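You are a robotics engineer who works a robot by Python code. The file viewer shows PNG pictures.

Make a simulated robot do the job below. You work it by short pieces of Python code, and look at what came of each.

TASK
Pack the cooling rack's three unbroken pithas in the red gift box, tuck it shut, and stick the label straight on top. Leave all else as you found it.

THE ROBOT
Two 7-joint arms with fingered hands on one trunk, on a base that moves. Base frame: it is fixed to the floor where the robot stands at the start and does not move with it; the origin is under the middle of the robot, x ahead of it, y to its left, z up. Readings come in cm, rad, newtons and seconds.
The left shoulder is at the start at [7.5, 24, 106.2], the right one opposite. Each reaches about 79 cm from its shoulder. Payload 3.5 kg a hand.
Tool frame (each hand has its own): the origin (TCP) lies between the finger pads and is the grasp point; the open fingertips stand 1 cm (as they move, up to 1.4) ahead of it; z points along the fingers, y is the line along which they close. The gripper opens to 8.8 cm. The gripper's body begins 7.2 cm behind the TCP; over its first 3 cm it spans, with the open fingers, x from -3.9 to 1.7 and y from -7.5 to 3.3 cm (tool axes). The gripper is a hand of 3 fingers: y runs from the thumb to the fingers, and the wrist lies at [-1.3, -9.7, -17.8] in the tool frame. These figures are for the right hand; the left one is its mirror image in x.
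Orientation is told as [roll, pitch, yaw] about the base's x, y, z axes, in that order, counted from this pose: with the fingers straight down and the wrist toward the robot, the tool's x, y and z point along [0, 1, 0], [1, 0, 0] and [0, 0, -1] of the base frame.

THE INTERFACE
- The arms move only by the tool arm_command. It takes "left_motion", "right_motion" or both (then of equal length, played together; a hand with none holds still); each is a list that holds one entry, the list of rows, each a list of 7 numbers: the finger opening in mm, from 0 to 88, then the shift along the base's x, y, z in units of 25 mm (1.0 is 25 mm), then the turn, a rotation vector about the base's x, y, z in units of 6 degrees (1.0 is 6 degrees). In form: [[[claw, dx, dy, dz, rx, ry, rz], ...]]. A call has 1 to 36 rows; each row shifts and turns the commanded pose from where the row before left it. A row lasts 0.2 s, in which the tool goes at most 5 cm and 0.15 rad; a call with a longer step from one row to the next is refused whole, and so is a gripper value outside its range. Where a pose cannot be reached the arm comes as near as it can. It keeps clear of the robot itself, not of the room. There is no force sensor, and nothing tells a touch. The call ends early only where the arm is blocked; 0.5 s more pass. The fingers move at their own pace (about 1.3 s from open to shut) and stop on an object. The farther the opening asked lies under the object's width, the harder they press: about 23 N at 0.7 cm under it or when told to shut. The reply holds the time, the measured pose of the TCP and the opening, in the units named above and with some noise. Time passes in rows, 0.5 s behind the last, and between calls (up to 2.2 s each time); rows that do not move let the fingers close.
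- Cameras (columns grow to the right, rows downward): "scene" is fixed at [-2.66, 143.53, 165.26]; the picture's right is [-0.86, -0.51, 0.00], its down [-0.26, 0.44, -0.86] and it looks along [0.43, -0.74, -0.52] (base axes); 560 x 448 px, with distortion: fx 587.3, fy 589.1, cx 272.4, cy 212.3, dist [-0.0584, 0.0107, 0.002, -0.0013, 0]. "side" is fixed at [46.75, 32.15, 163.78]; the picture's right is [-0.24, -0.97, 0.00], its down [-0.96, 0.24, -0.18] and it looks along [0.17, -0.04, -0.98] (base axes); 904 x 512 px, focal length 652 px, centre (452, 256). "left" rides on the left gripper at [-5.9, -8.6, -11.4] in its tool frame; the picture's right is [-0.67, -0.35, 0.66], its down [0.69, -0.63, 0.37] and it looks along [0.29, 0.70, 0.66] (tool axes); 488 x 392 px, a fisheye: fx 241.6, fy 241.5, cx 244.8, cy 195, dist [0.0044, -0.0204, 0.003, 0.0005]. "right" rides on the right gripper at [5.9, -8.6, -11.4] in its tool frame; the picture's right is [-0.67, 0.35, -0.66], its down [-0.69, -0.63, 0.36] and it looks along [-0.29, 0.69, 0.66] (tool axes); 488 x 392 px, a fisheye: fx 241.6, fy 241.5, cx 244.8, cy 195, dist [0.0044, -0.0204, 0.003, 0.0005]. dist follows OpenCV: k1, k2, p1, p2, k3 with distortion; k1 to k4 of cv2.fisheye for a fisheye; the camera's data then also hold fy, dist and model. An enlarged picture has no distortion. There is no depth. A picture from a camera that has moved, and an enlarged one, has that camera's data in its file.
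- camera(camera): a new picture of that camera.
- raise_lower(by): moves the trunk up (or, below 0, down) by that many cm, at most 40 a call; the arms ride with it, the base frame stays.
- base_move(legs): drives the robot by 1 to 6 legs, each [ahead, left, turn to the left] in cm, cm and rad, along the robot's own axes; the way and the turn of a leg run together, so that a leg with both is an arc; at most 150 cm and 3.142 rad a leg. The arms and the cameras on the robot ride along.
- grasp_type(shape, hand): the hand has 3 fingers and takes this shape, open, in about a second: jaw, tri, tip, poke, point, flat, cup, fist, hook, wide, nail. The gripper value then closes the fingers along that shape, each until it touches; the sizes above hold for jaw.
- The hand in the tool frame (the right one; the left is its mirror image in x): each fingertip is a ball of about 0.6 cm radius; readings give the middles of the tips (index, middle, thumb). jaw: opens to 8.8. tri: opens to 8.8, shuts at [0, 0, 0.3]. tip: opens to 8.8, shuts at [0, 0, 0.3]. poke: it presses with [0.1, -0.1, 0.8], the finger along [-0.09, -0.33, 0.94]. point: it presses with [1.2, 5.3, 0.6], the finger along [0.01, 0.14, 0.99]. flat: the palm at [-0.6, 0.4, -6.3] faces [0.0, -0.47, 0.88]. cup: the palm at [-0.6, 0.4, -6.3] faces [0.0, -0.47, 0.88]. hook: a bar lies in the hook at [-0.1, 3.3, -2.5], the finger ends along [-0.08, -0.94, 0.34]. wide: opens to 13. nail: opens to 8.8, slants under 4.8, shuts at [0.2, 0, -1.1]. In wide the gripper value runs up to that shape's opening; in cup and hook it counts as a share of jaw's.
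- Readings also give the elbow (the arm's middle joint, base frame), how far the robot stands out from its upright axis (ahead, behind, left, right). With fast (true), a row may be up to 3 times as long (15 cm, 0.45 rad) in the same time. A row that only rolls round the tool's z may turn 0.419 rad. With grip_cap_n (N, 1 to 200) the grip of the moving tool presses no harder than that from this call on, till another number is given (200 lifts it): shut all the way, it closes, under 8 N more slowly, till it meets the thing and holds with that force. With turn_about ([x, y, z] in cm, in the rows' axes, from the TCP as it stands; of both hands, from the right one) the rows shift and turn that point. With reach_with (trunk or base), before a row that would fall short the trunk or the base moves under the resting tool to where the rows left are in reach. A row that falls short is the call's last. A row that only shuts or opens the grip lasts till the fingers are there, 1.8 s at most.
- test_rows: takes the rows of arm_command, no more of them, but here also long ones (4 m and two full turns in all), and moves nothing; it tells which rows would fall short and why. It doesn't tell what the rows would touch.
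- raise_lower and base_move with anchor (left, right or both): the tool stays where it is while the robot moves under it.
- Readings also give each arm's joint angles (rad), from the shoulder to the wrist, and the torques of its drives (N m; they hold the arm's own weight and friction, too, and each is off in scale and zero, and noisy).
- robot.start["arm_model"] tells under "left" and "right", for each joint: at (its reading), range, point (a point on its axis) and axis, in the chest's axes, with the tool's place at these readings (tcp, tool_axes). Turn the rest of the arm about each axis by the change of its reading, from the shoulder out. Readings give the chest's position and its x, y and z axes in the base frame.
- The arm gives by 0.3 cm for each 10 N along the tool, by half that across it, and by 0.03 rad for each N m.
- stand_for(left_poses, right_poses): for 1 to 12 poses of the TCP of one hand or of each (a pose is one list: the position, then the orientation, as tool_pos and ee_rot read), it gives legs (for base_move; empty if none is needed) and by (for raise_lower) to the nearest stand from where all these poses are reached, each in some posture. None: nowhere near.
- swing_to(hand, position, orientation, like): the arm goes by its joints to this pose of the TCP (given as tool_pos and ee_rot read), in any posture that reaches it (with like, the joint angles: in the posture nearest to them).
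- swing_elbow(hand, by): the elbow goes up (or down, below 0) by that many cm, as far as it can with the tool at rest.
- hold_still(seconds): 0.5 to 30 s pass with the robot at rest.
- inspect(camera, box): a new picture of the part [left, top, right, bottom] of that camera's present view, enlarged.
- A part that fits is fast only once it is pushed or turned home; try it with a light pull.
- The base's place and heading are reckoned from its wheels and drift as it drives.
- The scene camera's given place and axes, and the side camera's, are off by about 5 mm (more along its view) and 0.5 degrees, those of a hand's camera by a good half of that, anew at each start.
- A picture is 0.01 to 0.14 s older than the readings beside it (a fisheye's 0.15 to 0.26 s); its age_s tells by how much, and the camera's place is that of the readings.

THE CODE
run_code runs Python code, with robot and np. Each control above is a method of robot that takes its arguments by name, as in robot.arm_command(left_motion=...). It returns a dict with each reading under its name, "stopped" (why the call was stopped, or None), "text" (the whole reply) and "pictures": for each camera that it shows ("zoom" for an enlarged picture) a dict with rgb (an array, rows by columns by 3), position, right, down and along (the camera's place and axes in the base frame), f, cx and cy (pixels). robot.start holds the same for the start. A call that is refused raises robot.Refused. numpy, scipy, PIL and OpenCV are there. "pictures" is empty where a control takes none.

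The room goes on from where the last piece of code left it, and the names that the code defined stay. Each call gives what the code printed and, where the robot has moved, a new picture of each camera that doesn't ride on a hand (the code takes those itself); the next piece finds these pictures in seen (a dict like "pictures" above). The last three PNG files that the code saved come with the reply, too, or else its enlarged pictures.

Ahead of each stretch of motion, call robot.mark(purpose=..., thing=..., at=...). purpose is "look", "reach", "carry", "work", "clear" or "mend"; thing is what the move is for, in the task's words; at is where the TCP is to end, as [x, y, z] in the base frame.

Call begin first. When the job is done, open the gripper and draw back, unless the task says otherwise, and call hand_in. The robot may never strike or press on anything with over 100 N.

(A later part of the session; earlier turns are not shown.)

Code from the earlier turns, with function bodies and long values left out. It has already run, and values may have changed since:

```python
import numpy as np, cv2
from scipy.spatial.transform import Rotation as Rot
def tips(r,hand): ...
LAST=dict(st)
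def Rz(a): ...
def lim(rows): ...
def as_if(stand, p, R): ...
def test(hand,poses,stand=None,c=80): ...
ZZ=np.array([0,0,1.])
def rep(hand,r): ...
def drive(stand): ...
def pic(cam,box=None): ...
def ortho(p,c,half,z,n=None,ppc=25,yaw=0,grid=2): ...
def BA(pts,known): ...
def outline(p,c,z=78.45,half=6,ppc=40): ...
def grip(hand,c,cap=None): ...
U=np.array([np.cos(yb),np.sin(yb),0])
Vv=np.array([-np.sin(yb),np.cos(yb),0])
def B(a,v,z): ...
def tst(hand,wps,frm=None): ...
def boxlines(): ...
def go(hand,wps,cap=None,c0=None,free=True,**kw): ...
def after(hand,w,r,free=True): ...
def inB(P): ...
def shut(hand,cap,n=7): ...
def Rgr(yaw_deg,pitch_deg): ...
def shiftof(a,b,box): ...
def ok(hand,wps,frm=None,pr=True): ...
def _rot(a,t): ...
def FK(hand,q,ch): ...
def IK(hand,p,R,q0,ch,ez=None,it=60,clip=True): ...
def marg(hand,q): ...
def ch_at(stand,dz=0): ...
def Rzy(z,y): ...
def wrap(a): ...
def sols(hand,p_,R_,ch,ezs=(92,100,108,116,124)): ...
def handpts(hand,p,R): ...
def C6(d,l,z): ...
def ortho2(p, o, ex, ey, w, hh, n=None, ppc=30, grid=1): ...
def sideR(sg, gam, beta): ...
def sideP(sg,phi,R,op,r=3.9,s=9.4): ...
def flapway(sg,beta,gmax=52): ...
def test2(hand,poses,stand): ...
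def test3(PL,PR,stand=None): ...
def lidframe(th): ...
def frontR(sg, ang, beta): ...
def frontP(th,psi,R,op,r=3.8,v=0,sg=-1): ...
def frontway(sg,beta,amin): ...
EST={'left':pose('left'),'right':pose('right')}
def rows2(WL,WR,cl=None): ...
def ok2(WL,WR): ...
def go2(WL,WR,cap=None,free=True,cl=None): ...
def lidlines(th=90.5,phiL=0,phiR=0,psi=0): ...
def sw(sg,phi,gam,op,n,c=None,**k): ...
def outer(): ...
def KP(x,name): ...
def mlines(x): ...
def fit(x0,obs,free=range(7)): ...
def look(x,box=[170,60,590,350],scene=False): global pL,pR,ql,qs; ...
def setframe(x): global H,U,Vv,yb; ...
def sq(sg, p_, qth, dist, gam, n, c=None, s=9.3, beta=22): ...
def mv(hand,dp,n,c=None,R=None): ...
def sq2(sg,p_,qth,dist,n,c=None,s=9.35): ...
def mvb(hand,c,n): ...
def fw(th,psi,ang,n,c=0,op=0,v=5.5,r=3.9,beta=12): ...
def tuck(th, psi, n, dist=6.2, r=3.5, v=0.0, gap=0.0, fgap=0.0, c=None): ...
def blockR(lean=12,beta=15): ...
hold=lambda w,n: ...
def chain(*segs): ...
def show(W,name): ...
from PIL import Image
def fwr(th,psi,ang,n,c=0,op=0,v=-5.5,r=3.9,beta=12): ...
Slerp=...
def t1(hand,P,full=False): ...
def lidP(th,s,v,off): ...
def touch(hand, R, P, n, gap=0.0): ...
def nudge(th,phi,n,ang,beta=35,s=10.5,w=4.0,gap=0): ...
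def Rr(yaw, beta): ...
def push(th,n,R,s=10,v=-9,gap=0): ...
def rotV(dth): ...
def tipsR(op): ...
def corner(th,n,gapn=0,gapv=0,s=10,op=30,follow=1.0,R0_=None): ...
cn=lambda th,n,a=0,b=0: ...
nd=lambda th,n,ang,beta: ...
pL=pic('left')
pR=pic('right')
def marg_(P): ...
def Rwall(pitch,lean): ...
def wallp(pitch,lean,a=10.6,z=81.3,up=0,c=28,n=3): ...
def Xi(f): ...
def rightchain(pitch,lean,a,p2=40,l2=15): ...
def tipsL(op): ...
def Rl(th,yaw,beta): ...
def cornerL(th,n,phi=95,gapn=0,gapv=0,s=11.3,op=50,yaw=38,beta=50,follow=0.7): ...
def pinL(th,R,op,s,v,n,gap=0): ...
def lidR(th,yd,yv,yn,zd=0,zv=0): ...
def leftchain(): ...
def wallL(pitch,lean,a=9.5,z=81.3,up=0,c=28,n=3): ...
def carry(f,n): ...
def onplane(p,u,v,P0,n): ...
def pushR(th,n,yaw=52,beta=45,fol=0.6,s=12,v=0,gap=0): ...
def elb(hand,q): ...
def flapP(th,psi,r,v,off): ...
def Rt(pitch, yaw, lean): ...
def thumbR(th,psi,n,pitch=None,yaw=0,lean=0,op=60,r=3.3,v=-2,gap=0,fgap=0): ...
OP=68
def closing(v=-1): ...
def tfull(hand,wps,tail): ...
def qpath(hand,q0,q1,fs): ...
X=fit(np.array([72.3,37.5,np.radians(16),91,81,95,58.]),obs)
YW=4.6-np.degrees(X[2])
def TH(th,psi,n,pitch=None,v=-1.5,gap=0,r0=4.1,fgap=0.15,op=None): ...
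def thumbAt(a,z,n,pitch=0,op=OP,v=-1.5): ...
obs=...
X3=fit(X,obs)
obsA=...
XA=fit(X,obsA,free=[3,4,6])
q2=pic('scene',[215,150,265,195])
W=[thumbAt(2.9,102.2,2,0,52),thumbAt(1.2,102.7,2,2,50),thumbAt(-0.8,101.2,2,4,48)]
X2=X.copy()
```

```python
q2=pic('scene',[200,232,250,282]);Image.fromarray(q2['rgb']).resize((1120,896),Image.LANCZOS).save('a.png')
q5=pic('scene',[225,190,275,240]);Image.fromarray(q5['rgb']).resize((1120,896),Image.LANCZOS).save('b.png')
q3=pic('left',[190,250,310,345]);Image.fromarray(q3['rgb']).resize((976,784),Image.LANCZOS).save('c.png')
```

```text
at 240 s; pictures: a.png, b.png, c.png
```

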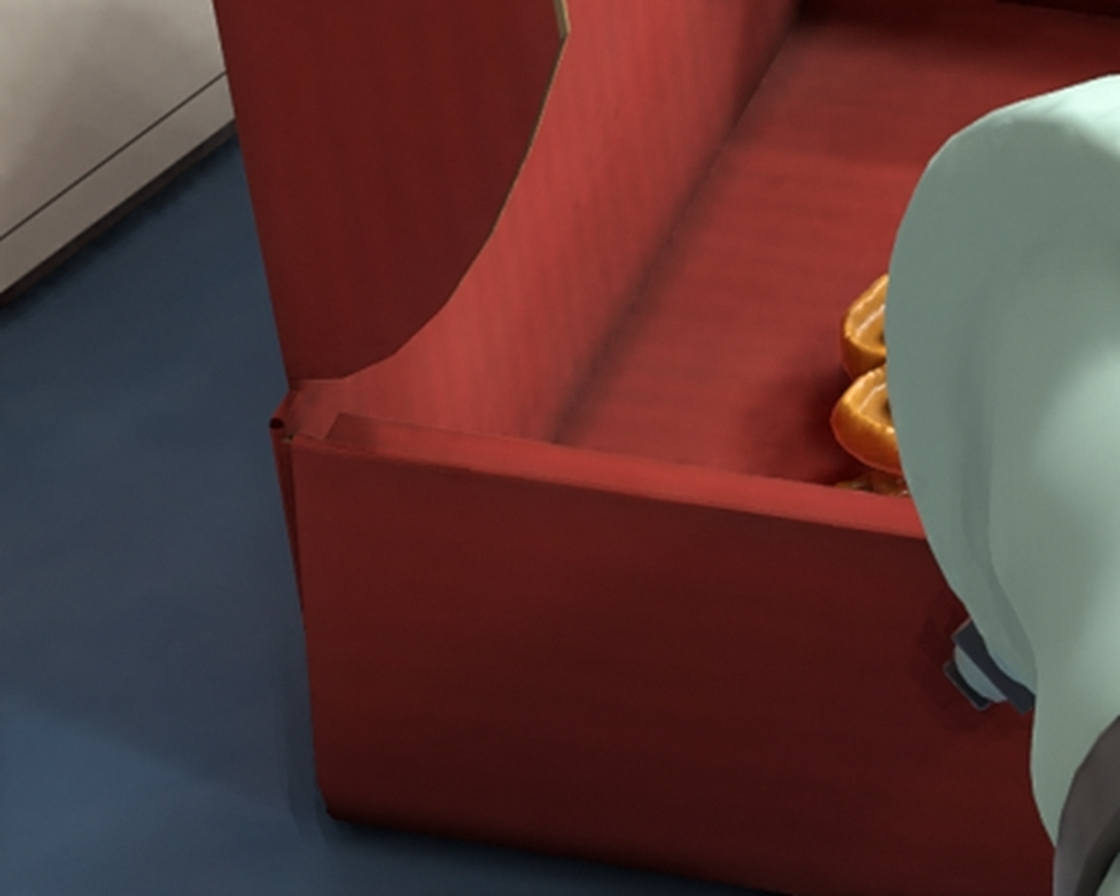

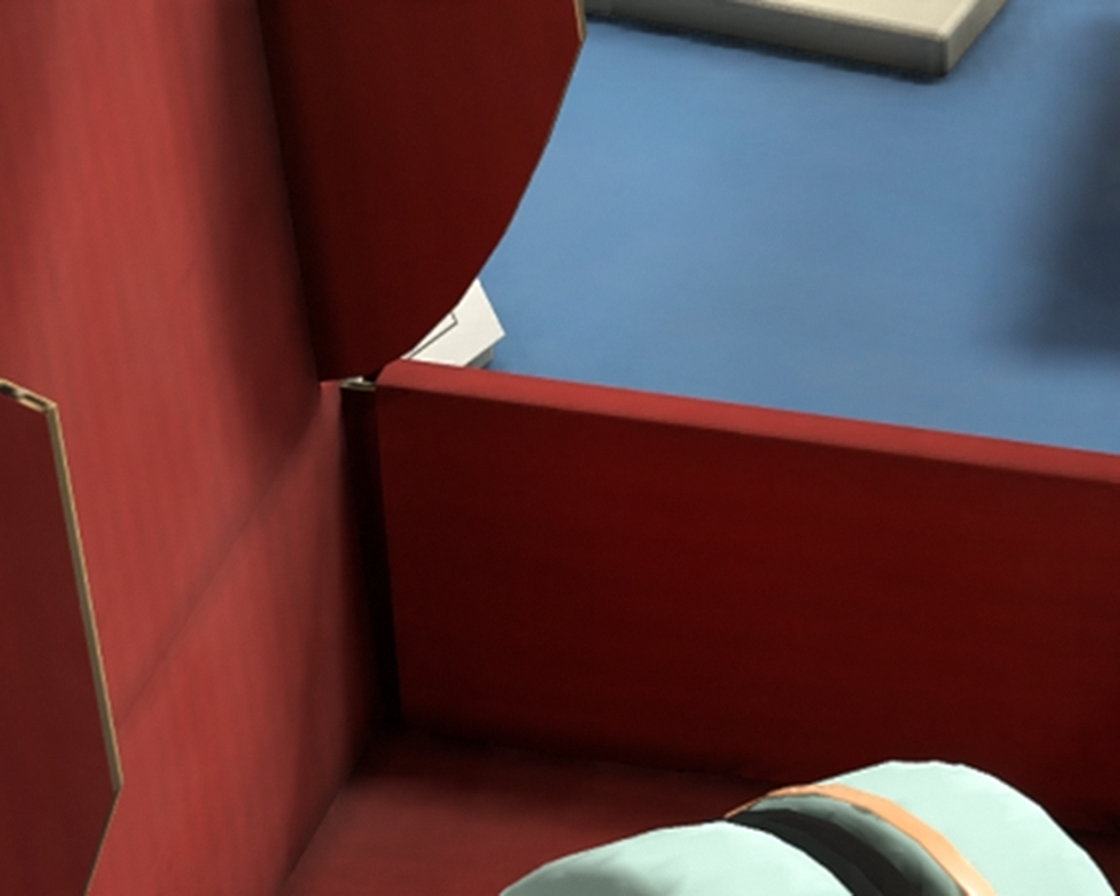

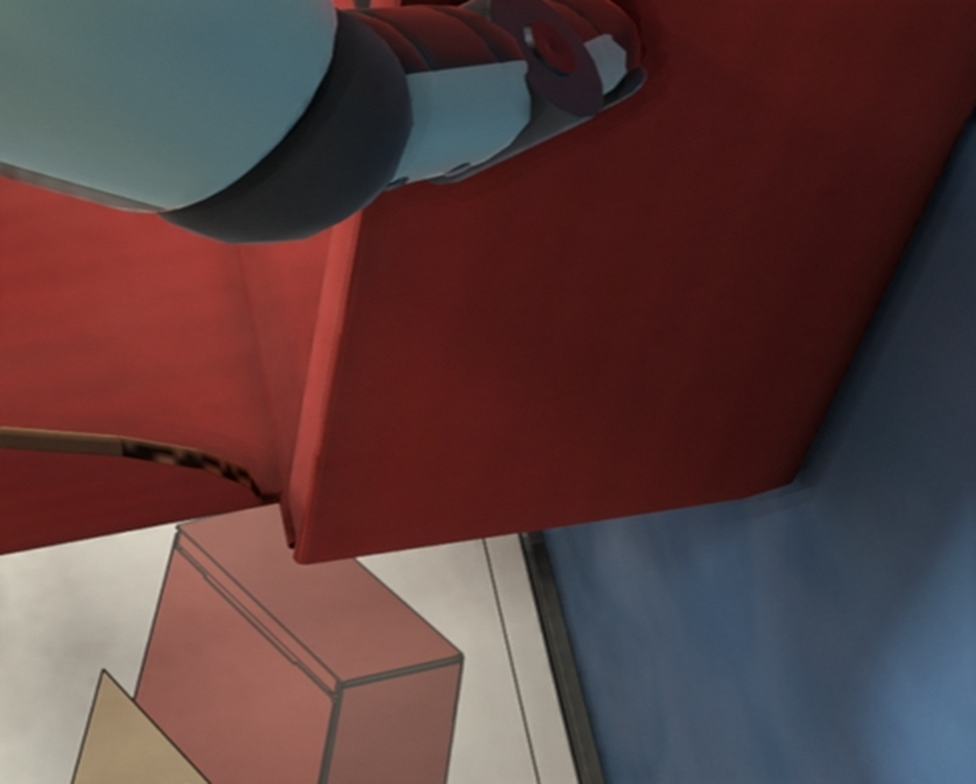

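```python
OP=48
W=[thumbAt(-1.9,99.2,2,4,OP),TH(97,60,2,4,r0=1.7),TH(90,60,2,2,r0=1.7),TH(81,61,2,0,r0=1.7),TH(72,62,3,-2,r0=1.7)]
show(W,'W')
assert ok('right',W)
robot.mark(purpose='work',thing='lower the lid of the gift box',at=[float(x) for x in W[-1][0]])
go('right',W,cap=12)
print('R tips',[inB(t) for t in tips(LAST,'right')])
X2=X.copy();X2[3]=72;X2[6]=62
look(X2,[240,90,560,360],scene=True)
```

```text
W
   [-4.91 -2.13 99.68] z [ 0.07  0.02 -1.  ] y [0.99 0.08 0.07] (48, 2)
   [-4.03 -2.13 99.48] z [ 0.07  0.02 -1.  ] y [0.99 0.08 0.07] (48, 2)
   [-2.13 -2.13 99.3 ] z [ 0.03  0.01 -1.  ] y [1.   0.08 0.03] (48, 2)
   [ 0.31 -2.13 98.76] z [ 0.  0. -1.] y [1.   0.08 0.  ] (48, 2)
   [ 2.64 -2.13 97.86] z [-0.03 -0.01 -1.  ] y [ 1.    0.08 -0.03] (48, 3)
(11, np.float64(1.27), np.float64(0.022)) every row is in reach
right stopped None pos [70.3  35.01 97.97] err [-0.05  0.09  0.11] roterr [ 0.03 -0.02  0.1 ] w 4.77 q [ 2.23  0.7  -1.71  1.52 -2.1   1.42 -2.13]
R tips [array([-0.4 , -2.13, 97.52]), array([-0.14, -3.46, 97.56]), array([ 5.75, -1.44, 97.84])]
at 243 s; pictures: scene, side, a.png, b.png, c.png
```

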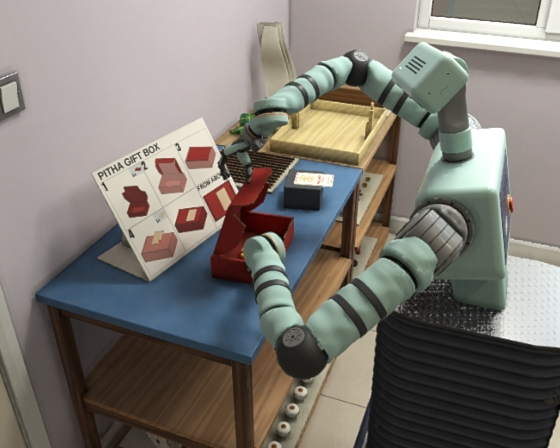

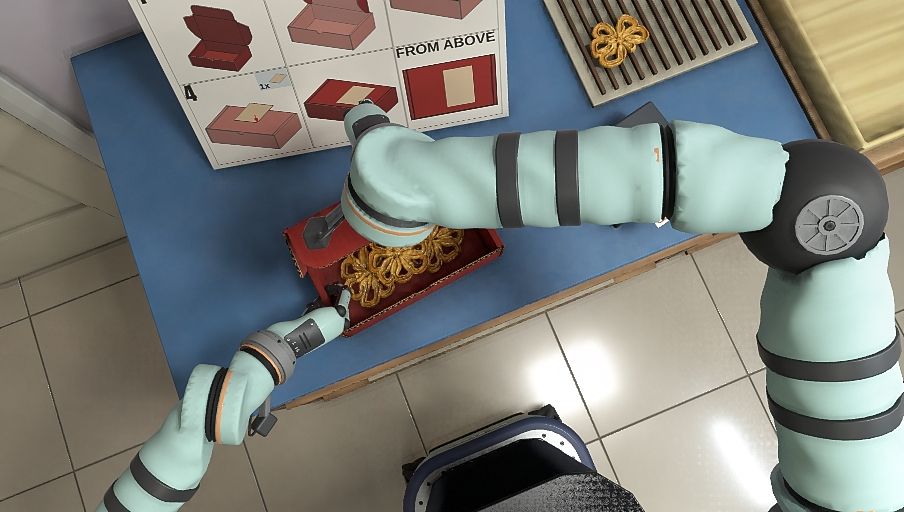

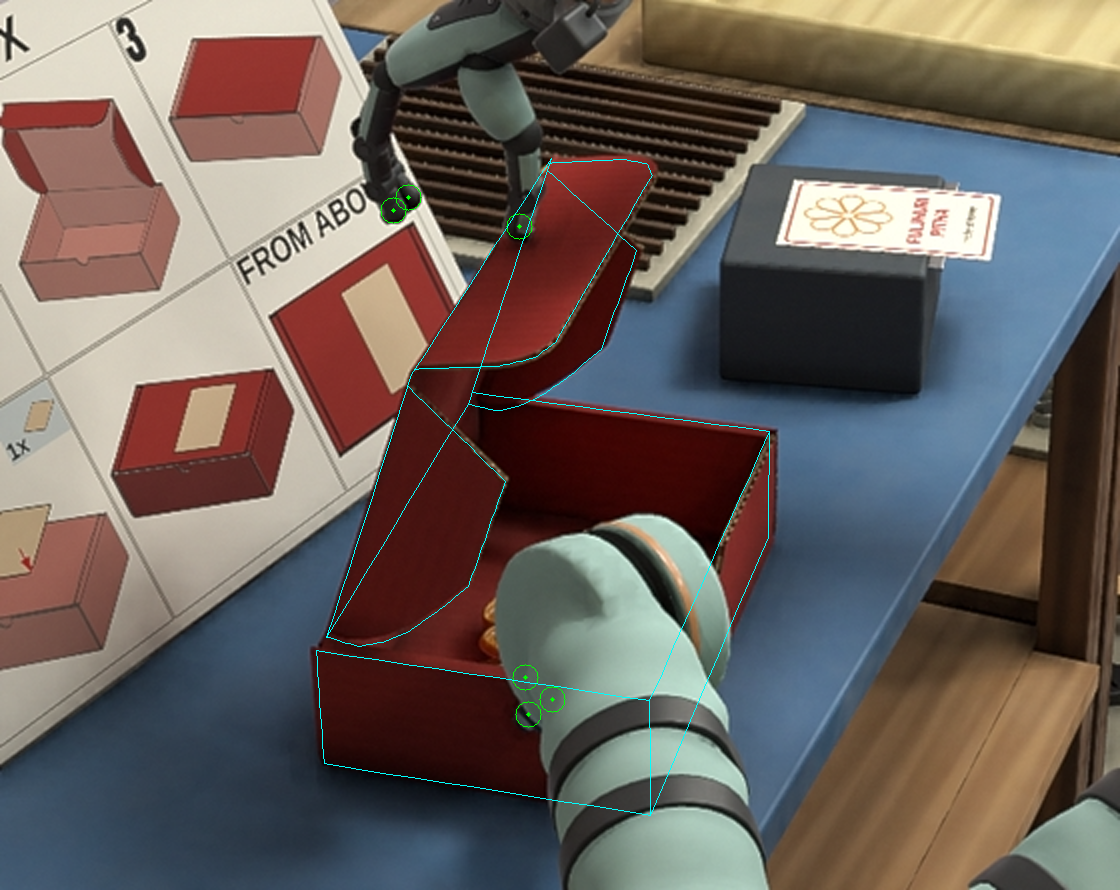

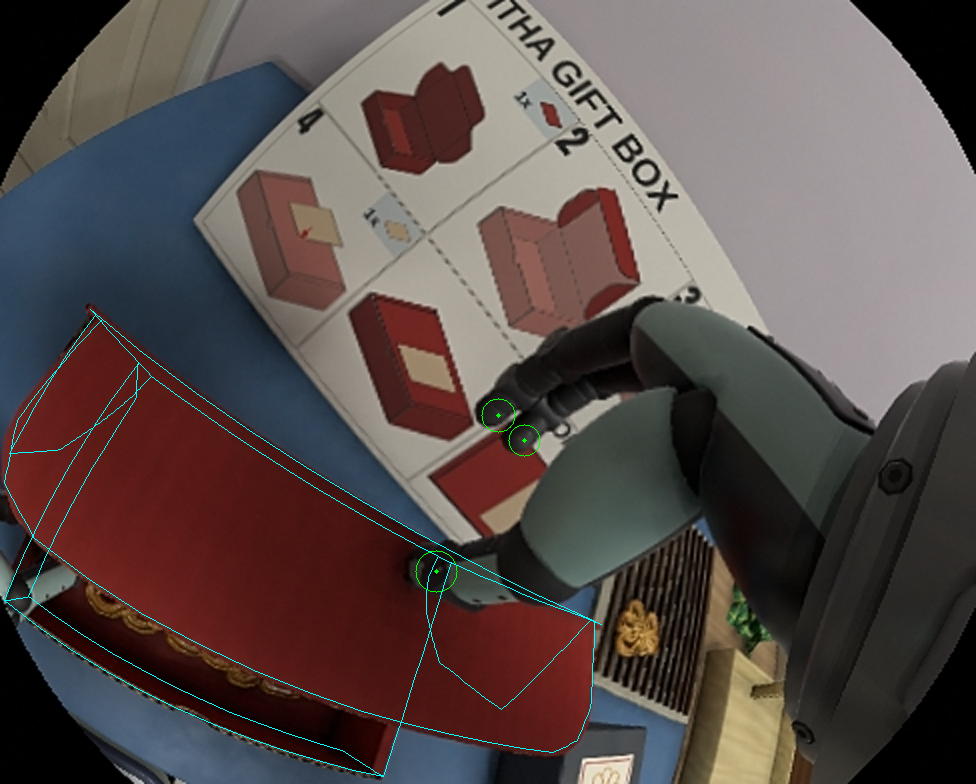

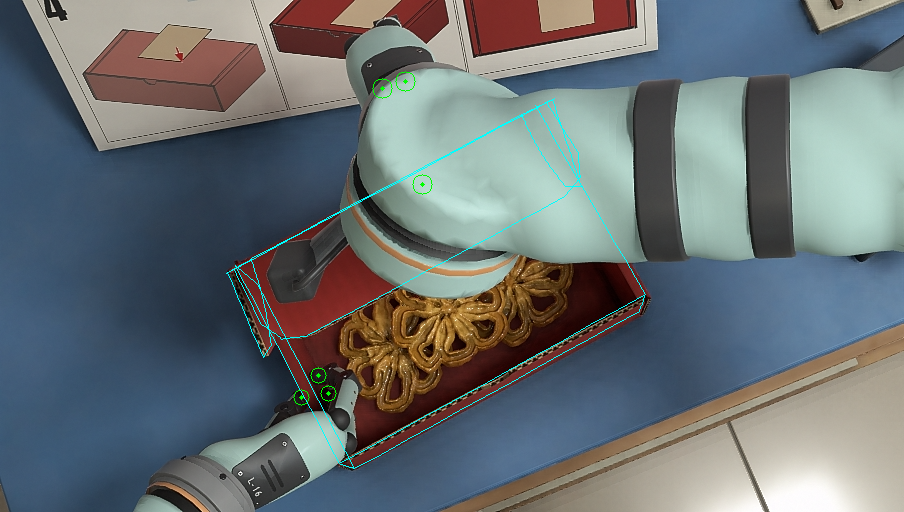

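```python
W=[TH(66,62,2,-3,r0=1.7),TH(60,63,2,-4,r0=1.7)]
assert ok('right',W)
go('right',W)
print('R tips',[inB(t) for t in tips(LAST,'right')])
X2=X.copy();X2[3]=60;X2[6]=63
look(X2,[240,90,560,360],scene=True)
q3=pic('left',[130,230,290,345]);Image.fromarray(q3['rgb']).resize((976,784),Image.LANCZOS).save('b.png')
```

```text
(4, np.float64(1.04), np.float64(0.011)) every row is in reach
right stopped None pos [67.58 34.27 96.31] err [-0.01  0.1   0.13] roterr [ 0.01 -0.15  0.07] w 5.22 q [ 2.23  0.73 -1.72  1.65 -2.12  1.44 -2.05]
R tips [array([ 2.44, -2.13, 95.76]), array([ 2.69, -3.46, 95.81]), array([ 8.73, -1.47, 96.22])]
at 244 s; pictures: scene, side, a.png, c.png, b.png
```

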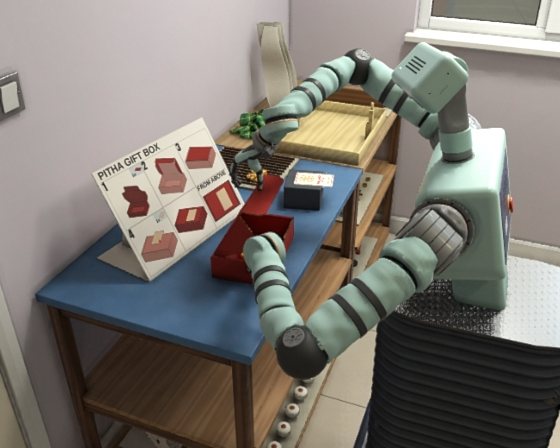

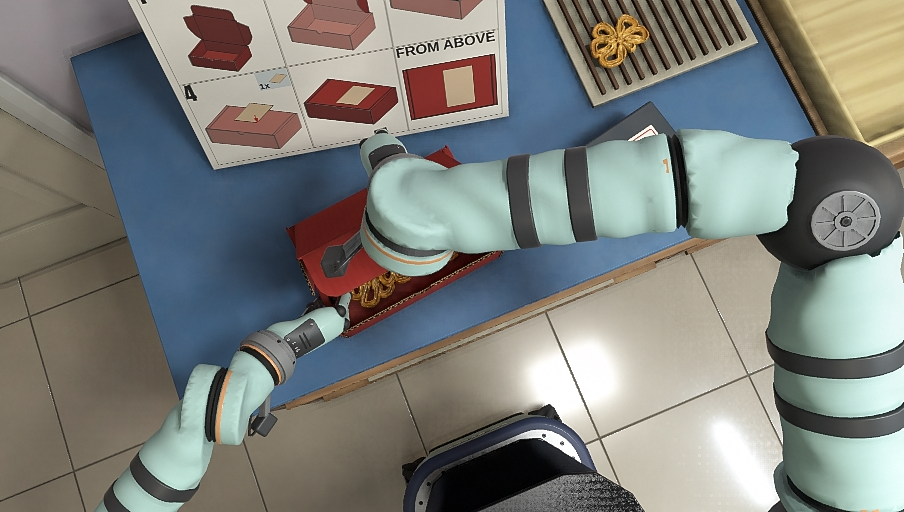

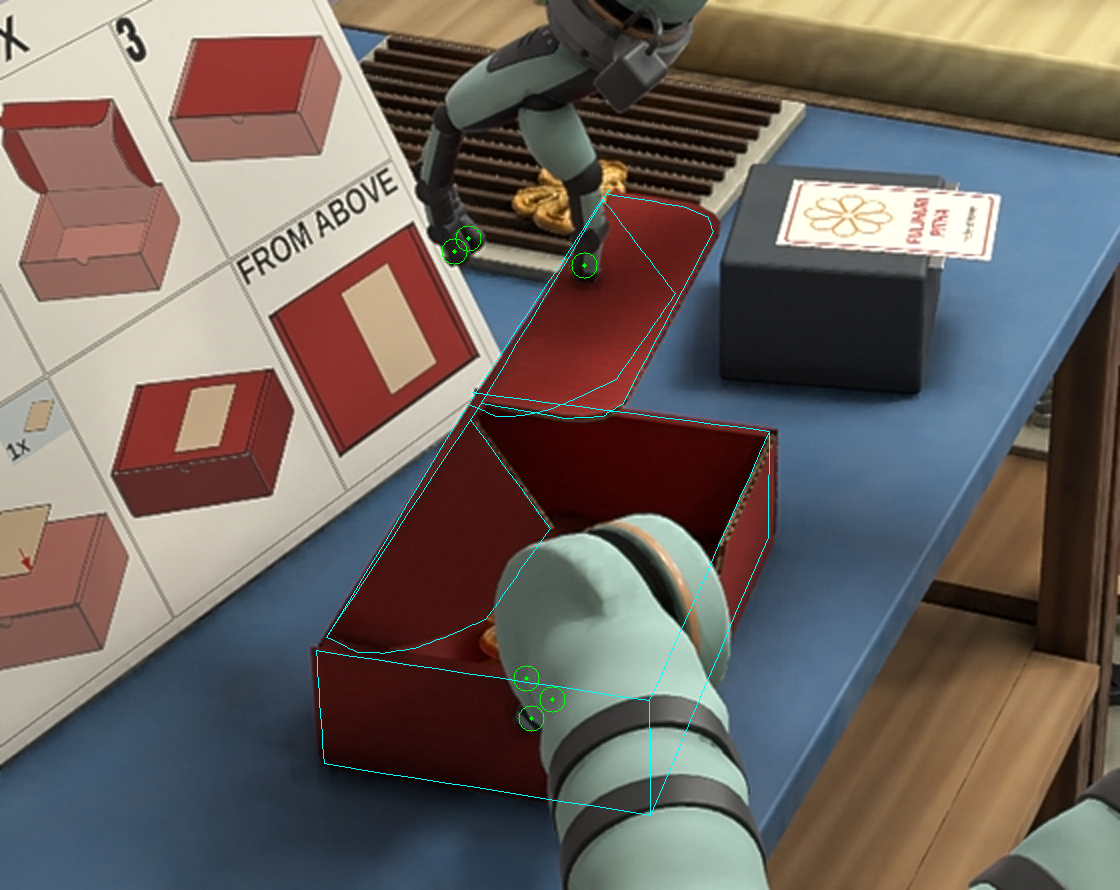

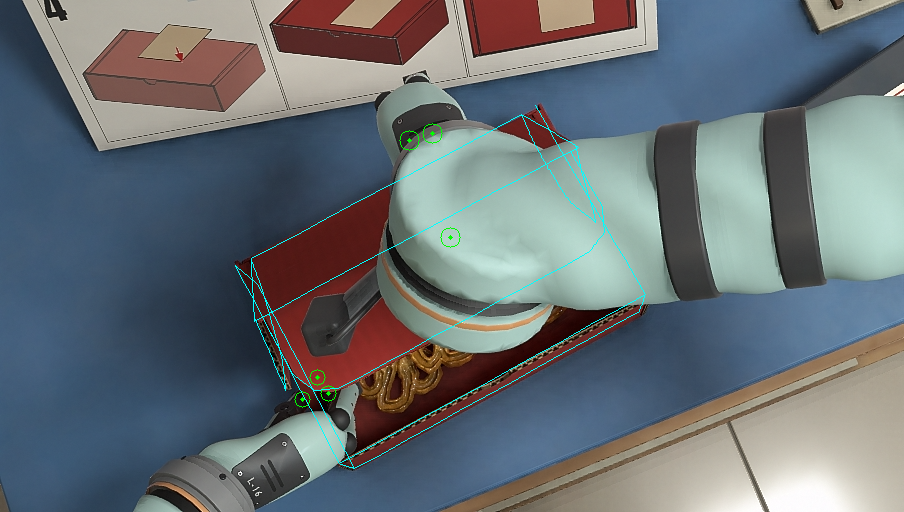

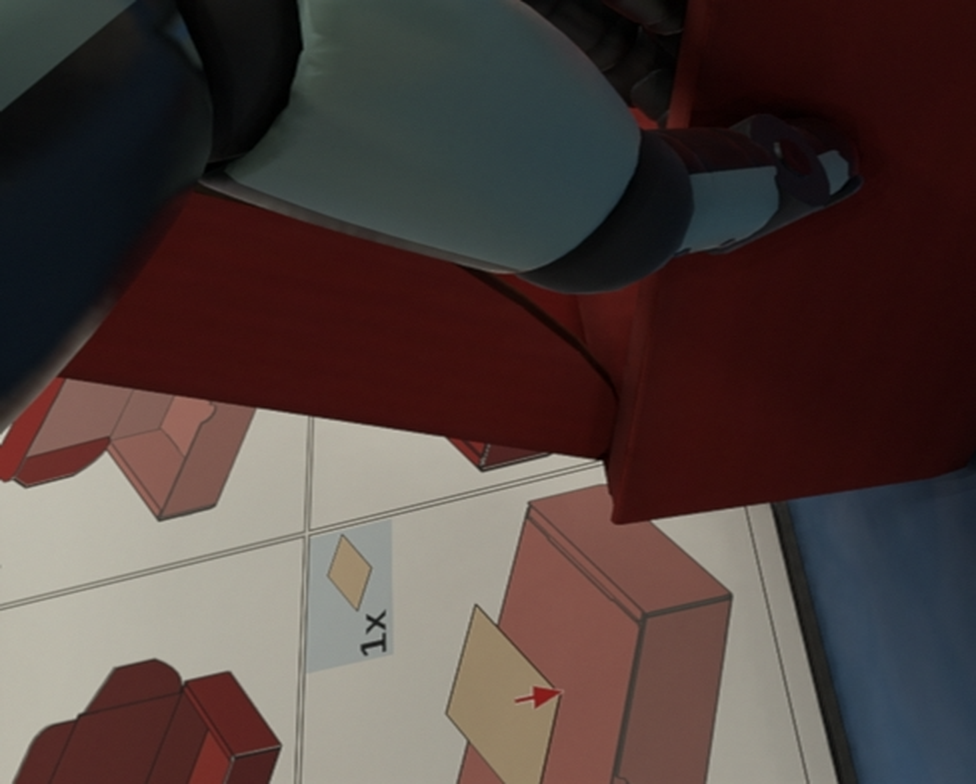

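```python
def RL(pitch,lean,yaw=0):
    p=np.radians(pitch); l=np.radians(lean); z0=U*np.sin(p)-ZZ*np.cos(p)
    return Rz(np.radians(yaw))@Rzy(z0*np.cos(l)-Vv*np.sin(l),-Vv*np.cos(l)-z0*np.sin(l))
pl,Rl0=EST['left']
print(inB(pl),np.array([U,Vv,ZZ])@Rl0[:,2],np.array([U,Vv,ZZ])@Rl0[:,1])
for pitch,lean,v in [(-10,25,3),(-5,15,2),(0,10,1),(0,20,2),(5,15,2),(10,15,2),(0,0,2),(-10,0,2),(0,30,3)]:
    Rb=RL(pitch,lean); sl=Slerp([0,1],Rot.from_matrix([Rl0,Rb]))
    W=[(pl-Rl0[:,2]*4.5,Rl0),(B(11,18,86.5),sl(0.2).as_matrix()),(B(0,18,86),sl(0.7).as_matrix()),(B(-4.5,9,83),Rb),(touch('left',Rb,B(-0.4,v,80.8),U),Rb)]
    print(pitch,lean,v,t1('left',W)[:160])
```

```text
[ 9.85 10.93 81.5 ] [ 0.55 -0.22 -0.81] [-0.17 -0.97  0.14]
-10 25 3 every row is in reach
-5 15 2 every row is in reach
0 10 1 every row is in reach
0 20 2 every row is in reach
5 15 2 every row is in reach
10 15 2 every row is in reach
0 0 2 every row is in reach
-10 0 2 every row is in reach
0 30 3 every row is in reach
at 244 s; pictures: scene, side
```

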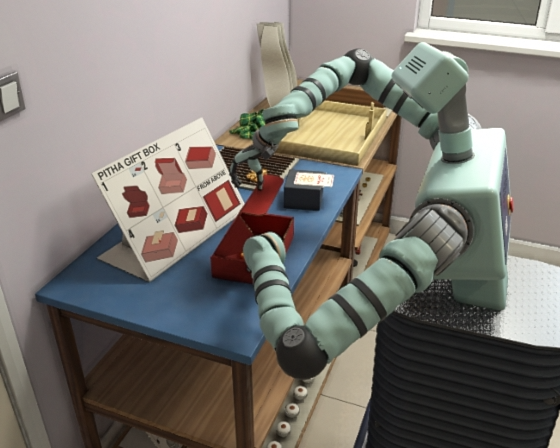

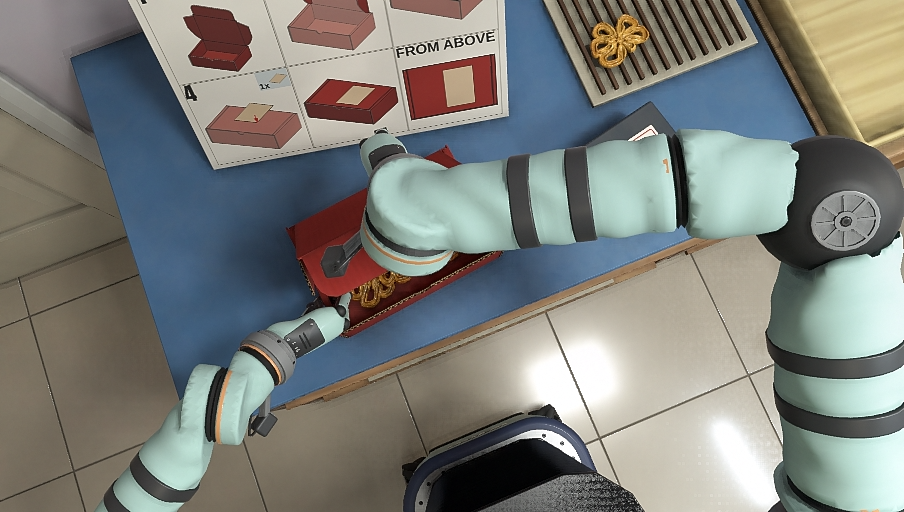

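```python
Rb=RL(-8,22); sl=Slerp([0,1],Rot.from_matrix([Rl0,Rb]))
robot.mark(purpose='clear',thing='left wall of the gift box',at=[float(x) for x in B(11.5,18,86.5)])
grip('left',26,cap=10)
print(LAST['left_fingertips'])
W=[(pl-Rl0[:,2]*2.2,Rl0,26,2),(pl-Rl0[:,2]*4.9,Rl0,26,2),(B(12.5,15.5,86.6),sl(0.08).as_matrix(),22,2),(B(9.5,18.5,86.5),sl(0.25).as_matrix(),10,2)]
assert ok('left',W)
go('left',W)
look(X2,[240,90,560,360],scene=True)
Image.fromarray(pL['rgb']).resize((976,784),Image.LANCZOS).save('b.png')
```

```text
grip None 2.64 [[-0.5, 1.89, 0.45], [0.91, 1.86, 0.35], [-0.01, -2.05, 0.21]] [59.92, 45.63, 81.54]
[[-0.5, 1.89, 0.45], [0.91, 1.86, 0.35], [-0.01, -2.05, 0.21]]
(8, np.float64(2.52), np.float64(0.077)) every row is in reach
left stopped None pos [58.3  53.04 86.57] err [-0.01  0.01  0.07] roterr [-0.27 -0.21 -0.31] w 1.56 q [ 0.78  1.29 -0.53  2.02 -1.58  0.89  1.85]
at 247 s; pictures: scene, side, a.png, c.png, b.png
```

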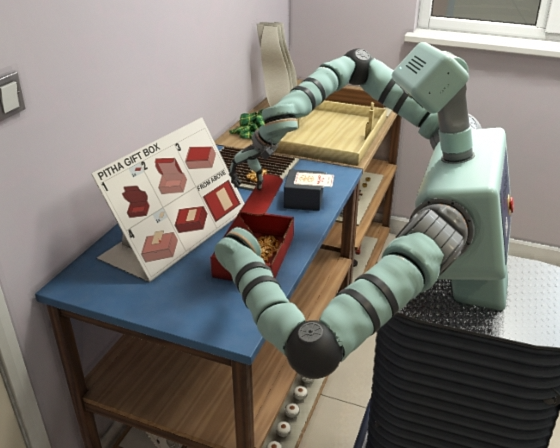

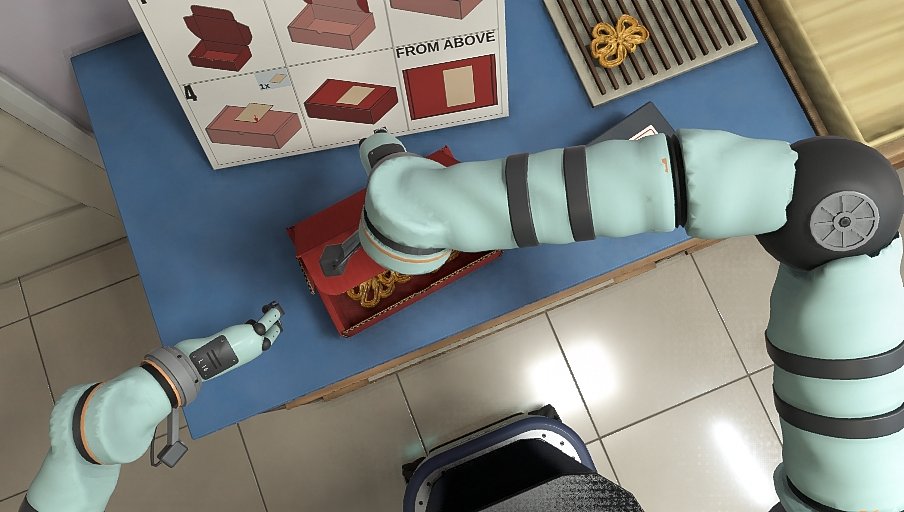

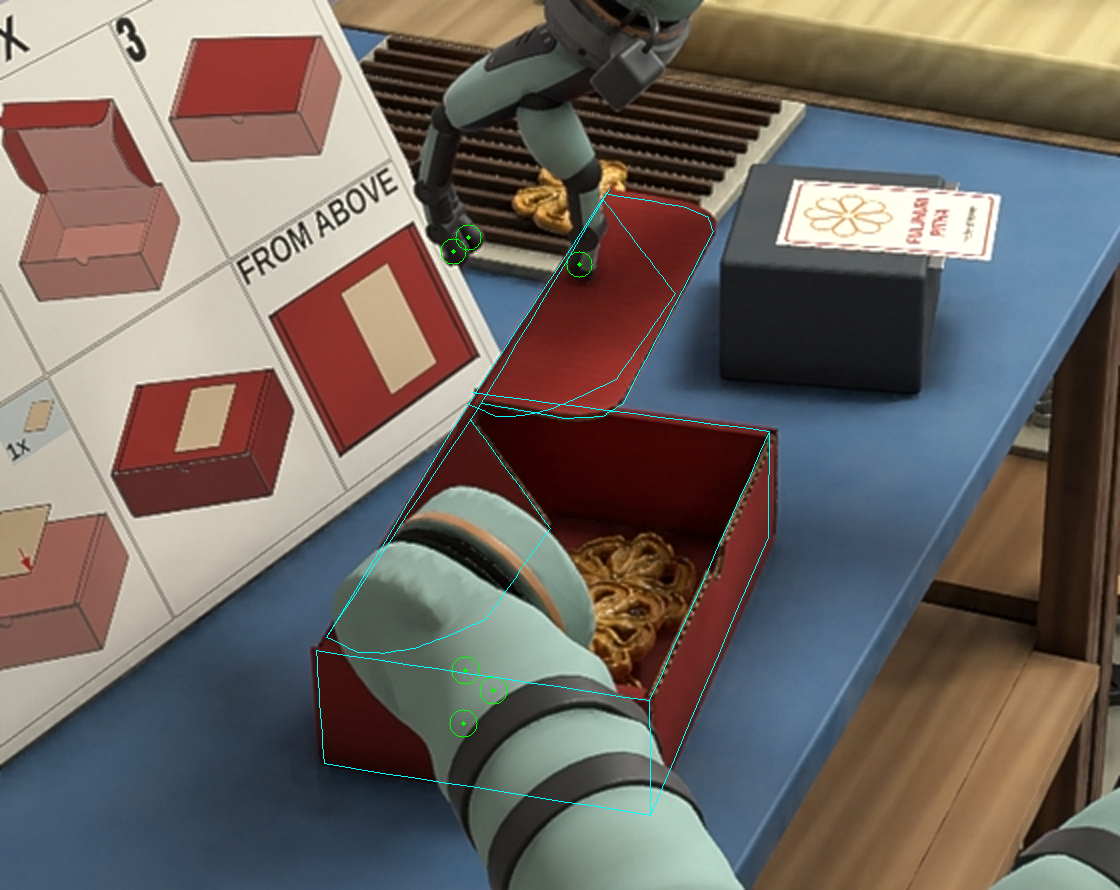

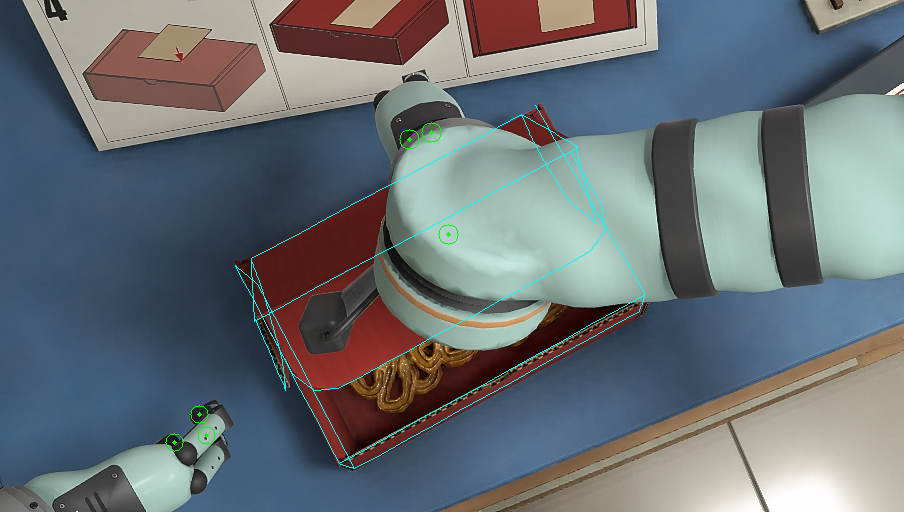

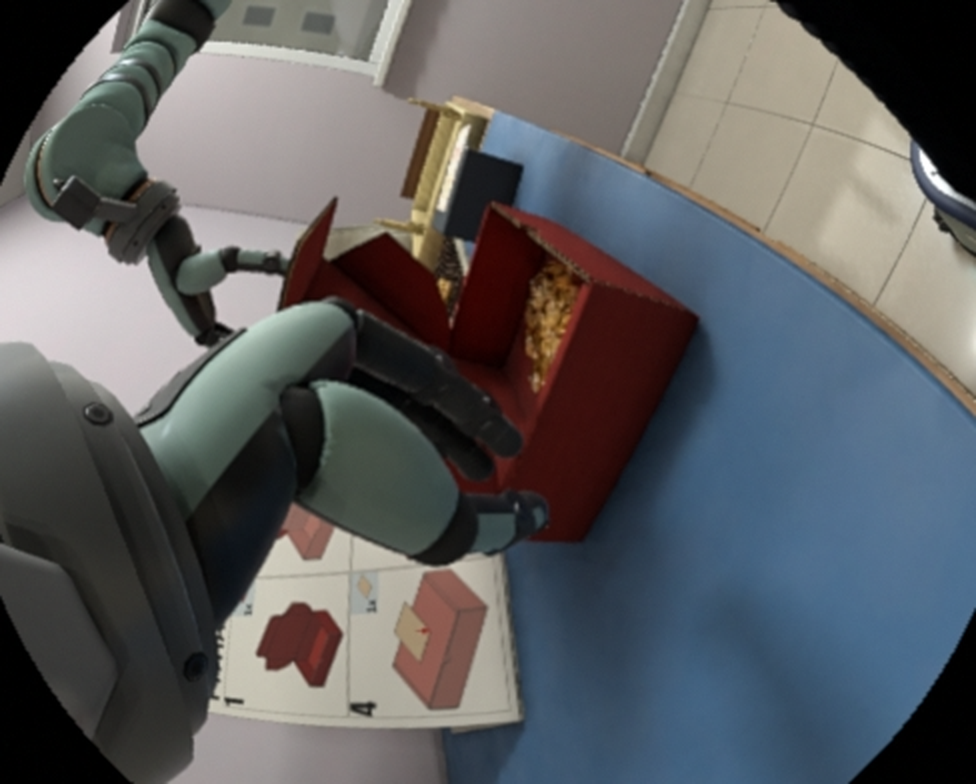

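```python
WL=[(B(0,17.8,85.5),sl(0.7).as_matrix(),0,4),(B(-4.8,11,83.5),Rb,0,3),(B(-3.4,4,81.6),Rb,0,3),(touch('left',Rb,B(-0.4,2,80.9),U,0.6),Rb,0,2)]
WR=[TH(54,63,4,-4.5,r0=1.7),TH(48,64,4,-5,r0=1.7),TH(42,65,4,-6,r0=1.7)]
assert ok2(WL,WR)
robot.mark(purpose='work',thing='lower the lid and steady the box at its back wall',at=[float(x) for x in WR[-1][0]])
go2(WL,WR,cap=10)
print('L tips',[inB(t) for t in tips(LAST,'left')],'R tips',[inB(t) for t in tips(LAST,'right')])
X2=X.copy();X2[3]=42;X2[6]=65;X2[4]=87
look(X2,[240,90,560,360],scene=True)
```

```text
(12, np.float64(3.37), np.float64(0.115)) (12, np.float64(0.55), np.float64(0.006)) every row is in reach
left stopped None pos [73.88 40.64 80.85] err [ 0.22 -0.16 -0.03] roterr [0.34 0.09 0.28] w 0.0 q [ 1.35  0.54 -0.84  0.79 -1.42  1.34  1.57]
right stopped None pos [64.15 33.21 92.81] err [-0.02 -0.03  0.06] roterr [-0.08 -0.17 -0.01] w 4.86 q [ 2.2   0.75 -1.74  1.8  -2.17  1.44 -1.92]
L tips [array([-1.68,  2.17, 80.75]), array([-3.29,  2.35, 80.31]), array([-2.3 ,  2.59, 80.52])] R tips [array([ 6.43, -2.15, 92.18]), array([ 6.3 , -3.59, 92.22]), array([12.19, -1.61, 92.8 ])]
at 250 s; pictures: scene, side, a.png, b.png, c.png
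```

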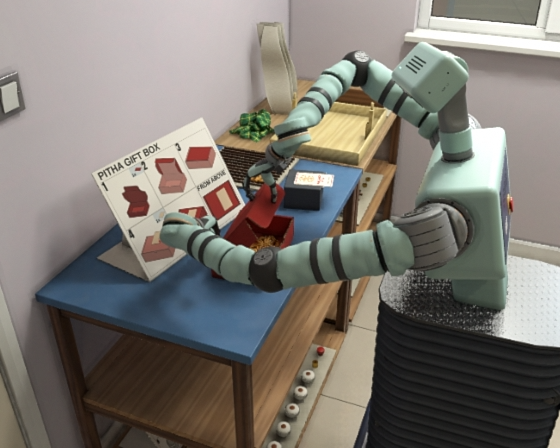

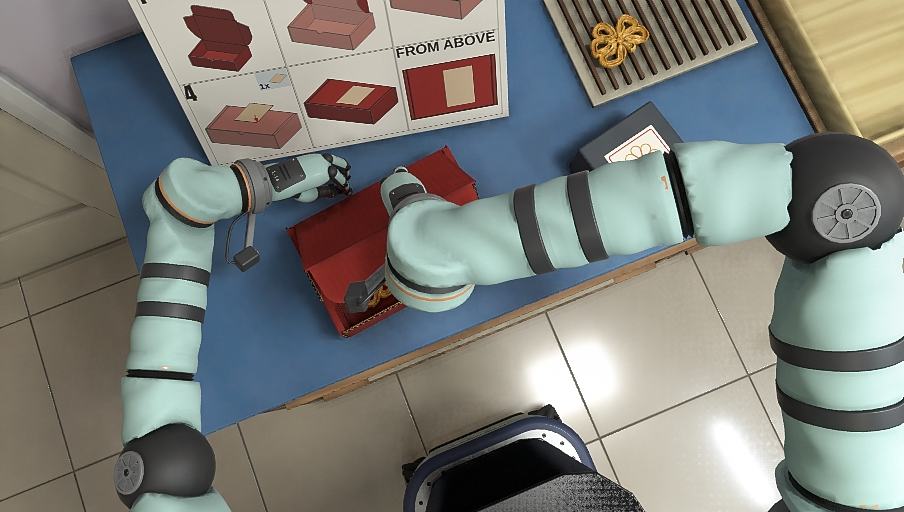

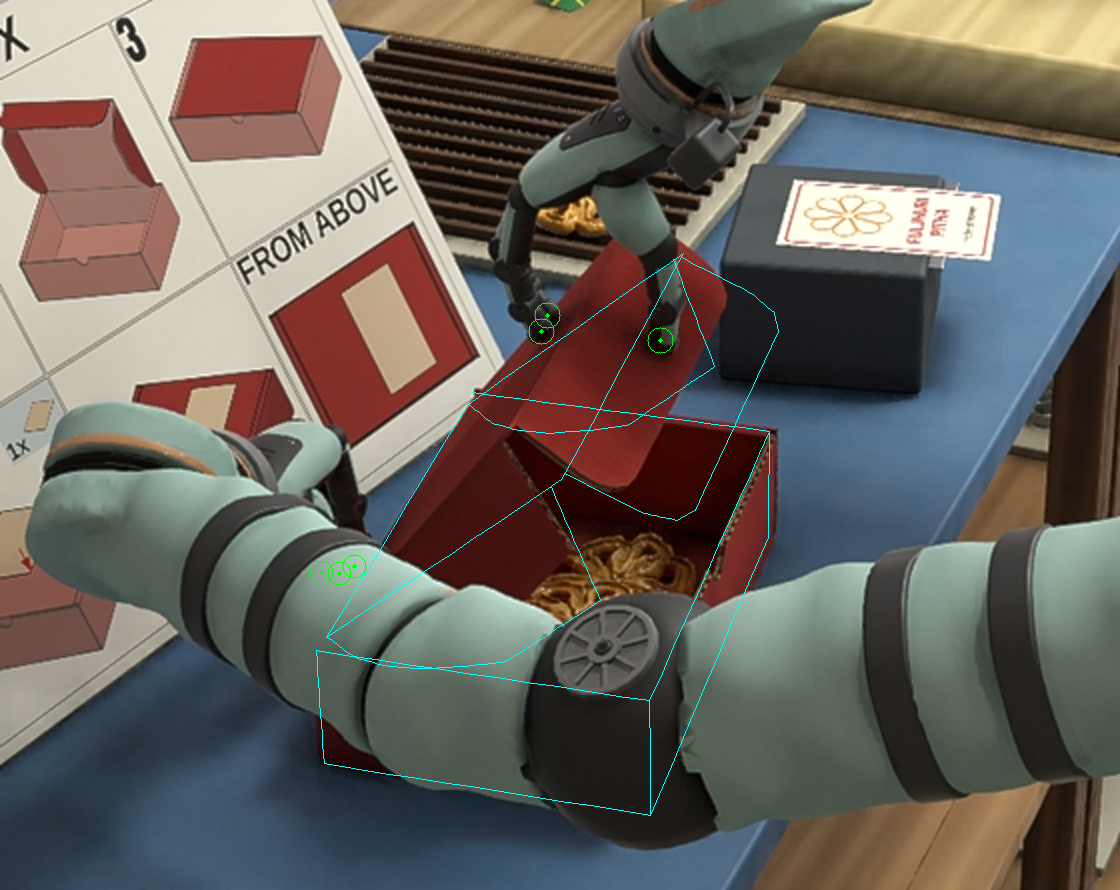

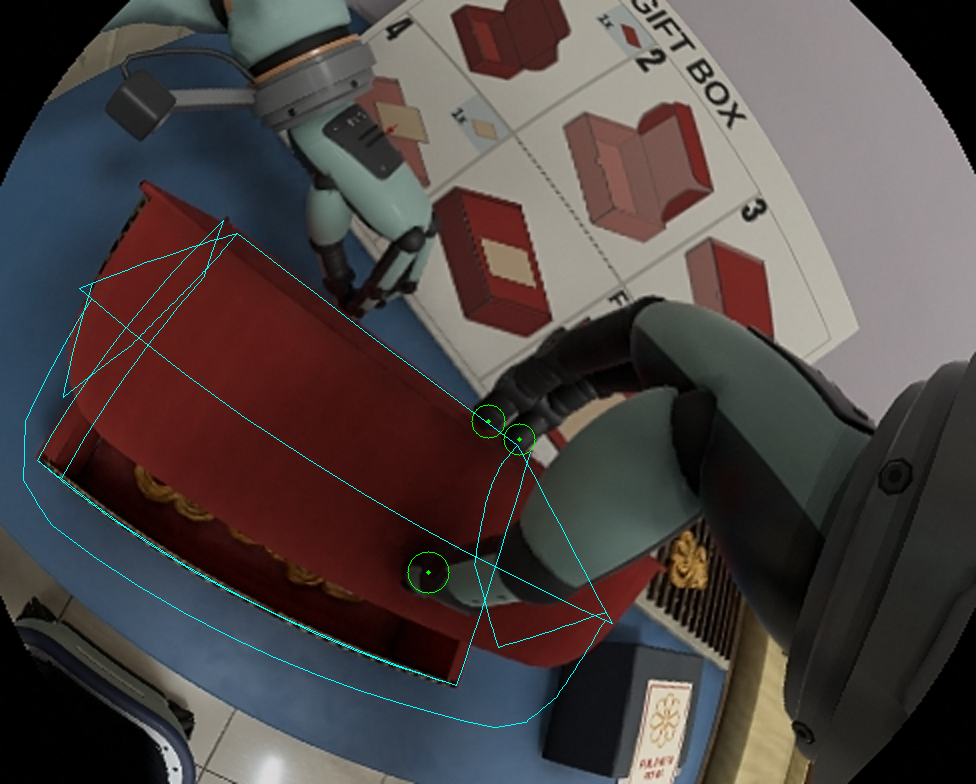

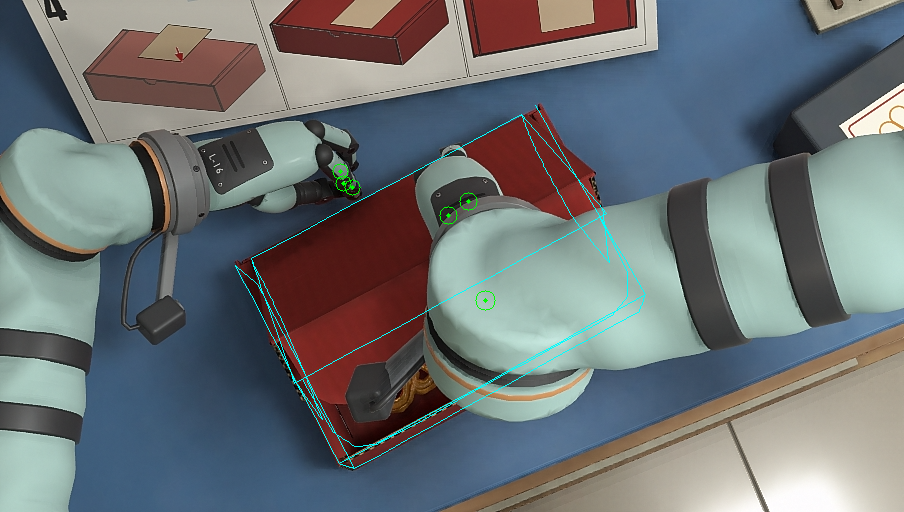

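```python
pL=pic('left'); Image.fromarray(pL['rgb']).resize((976,784),Image.LANCZOS).save('a.png')
q1=pic('side',[275,215,365,345]);Image.fromarray(q1['rgb']).save('b.png')
q4=pic('right',[10,70,150,240]);Image.fromarray(q4['rgb']).resize((976,976),Image.LANCZOS).save('c.png')
print(LAST['right_joint torques'],LAST['right_fingertips'])
```

```text
[10.4, 4.28, 3.36, -2.48, -0.43, -0.06, -0.1] [[0.5, 2.64, 0.36], [-0.89, 3.03, 0.31], [-0.04, -3.15, 0.33]]
at 250 s; pictures: a.png, b.png, c.png
```

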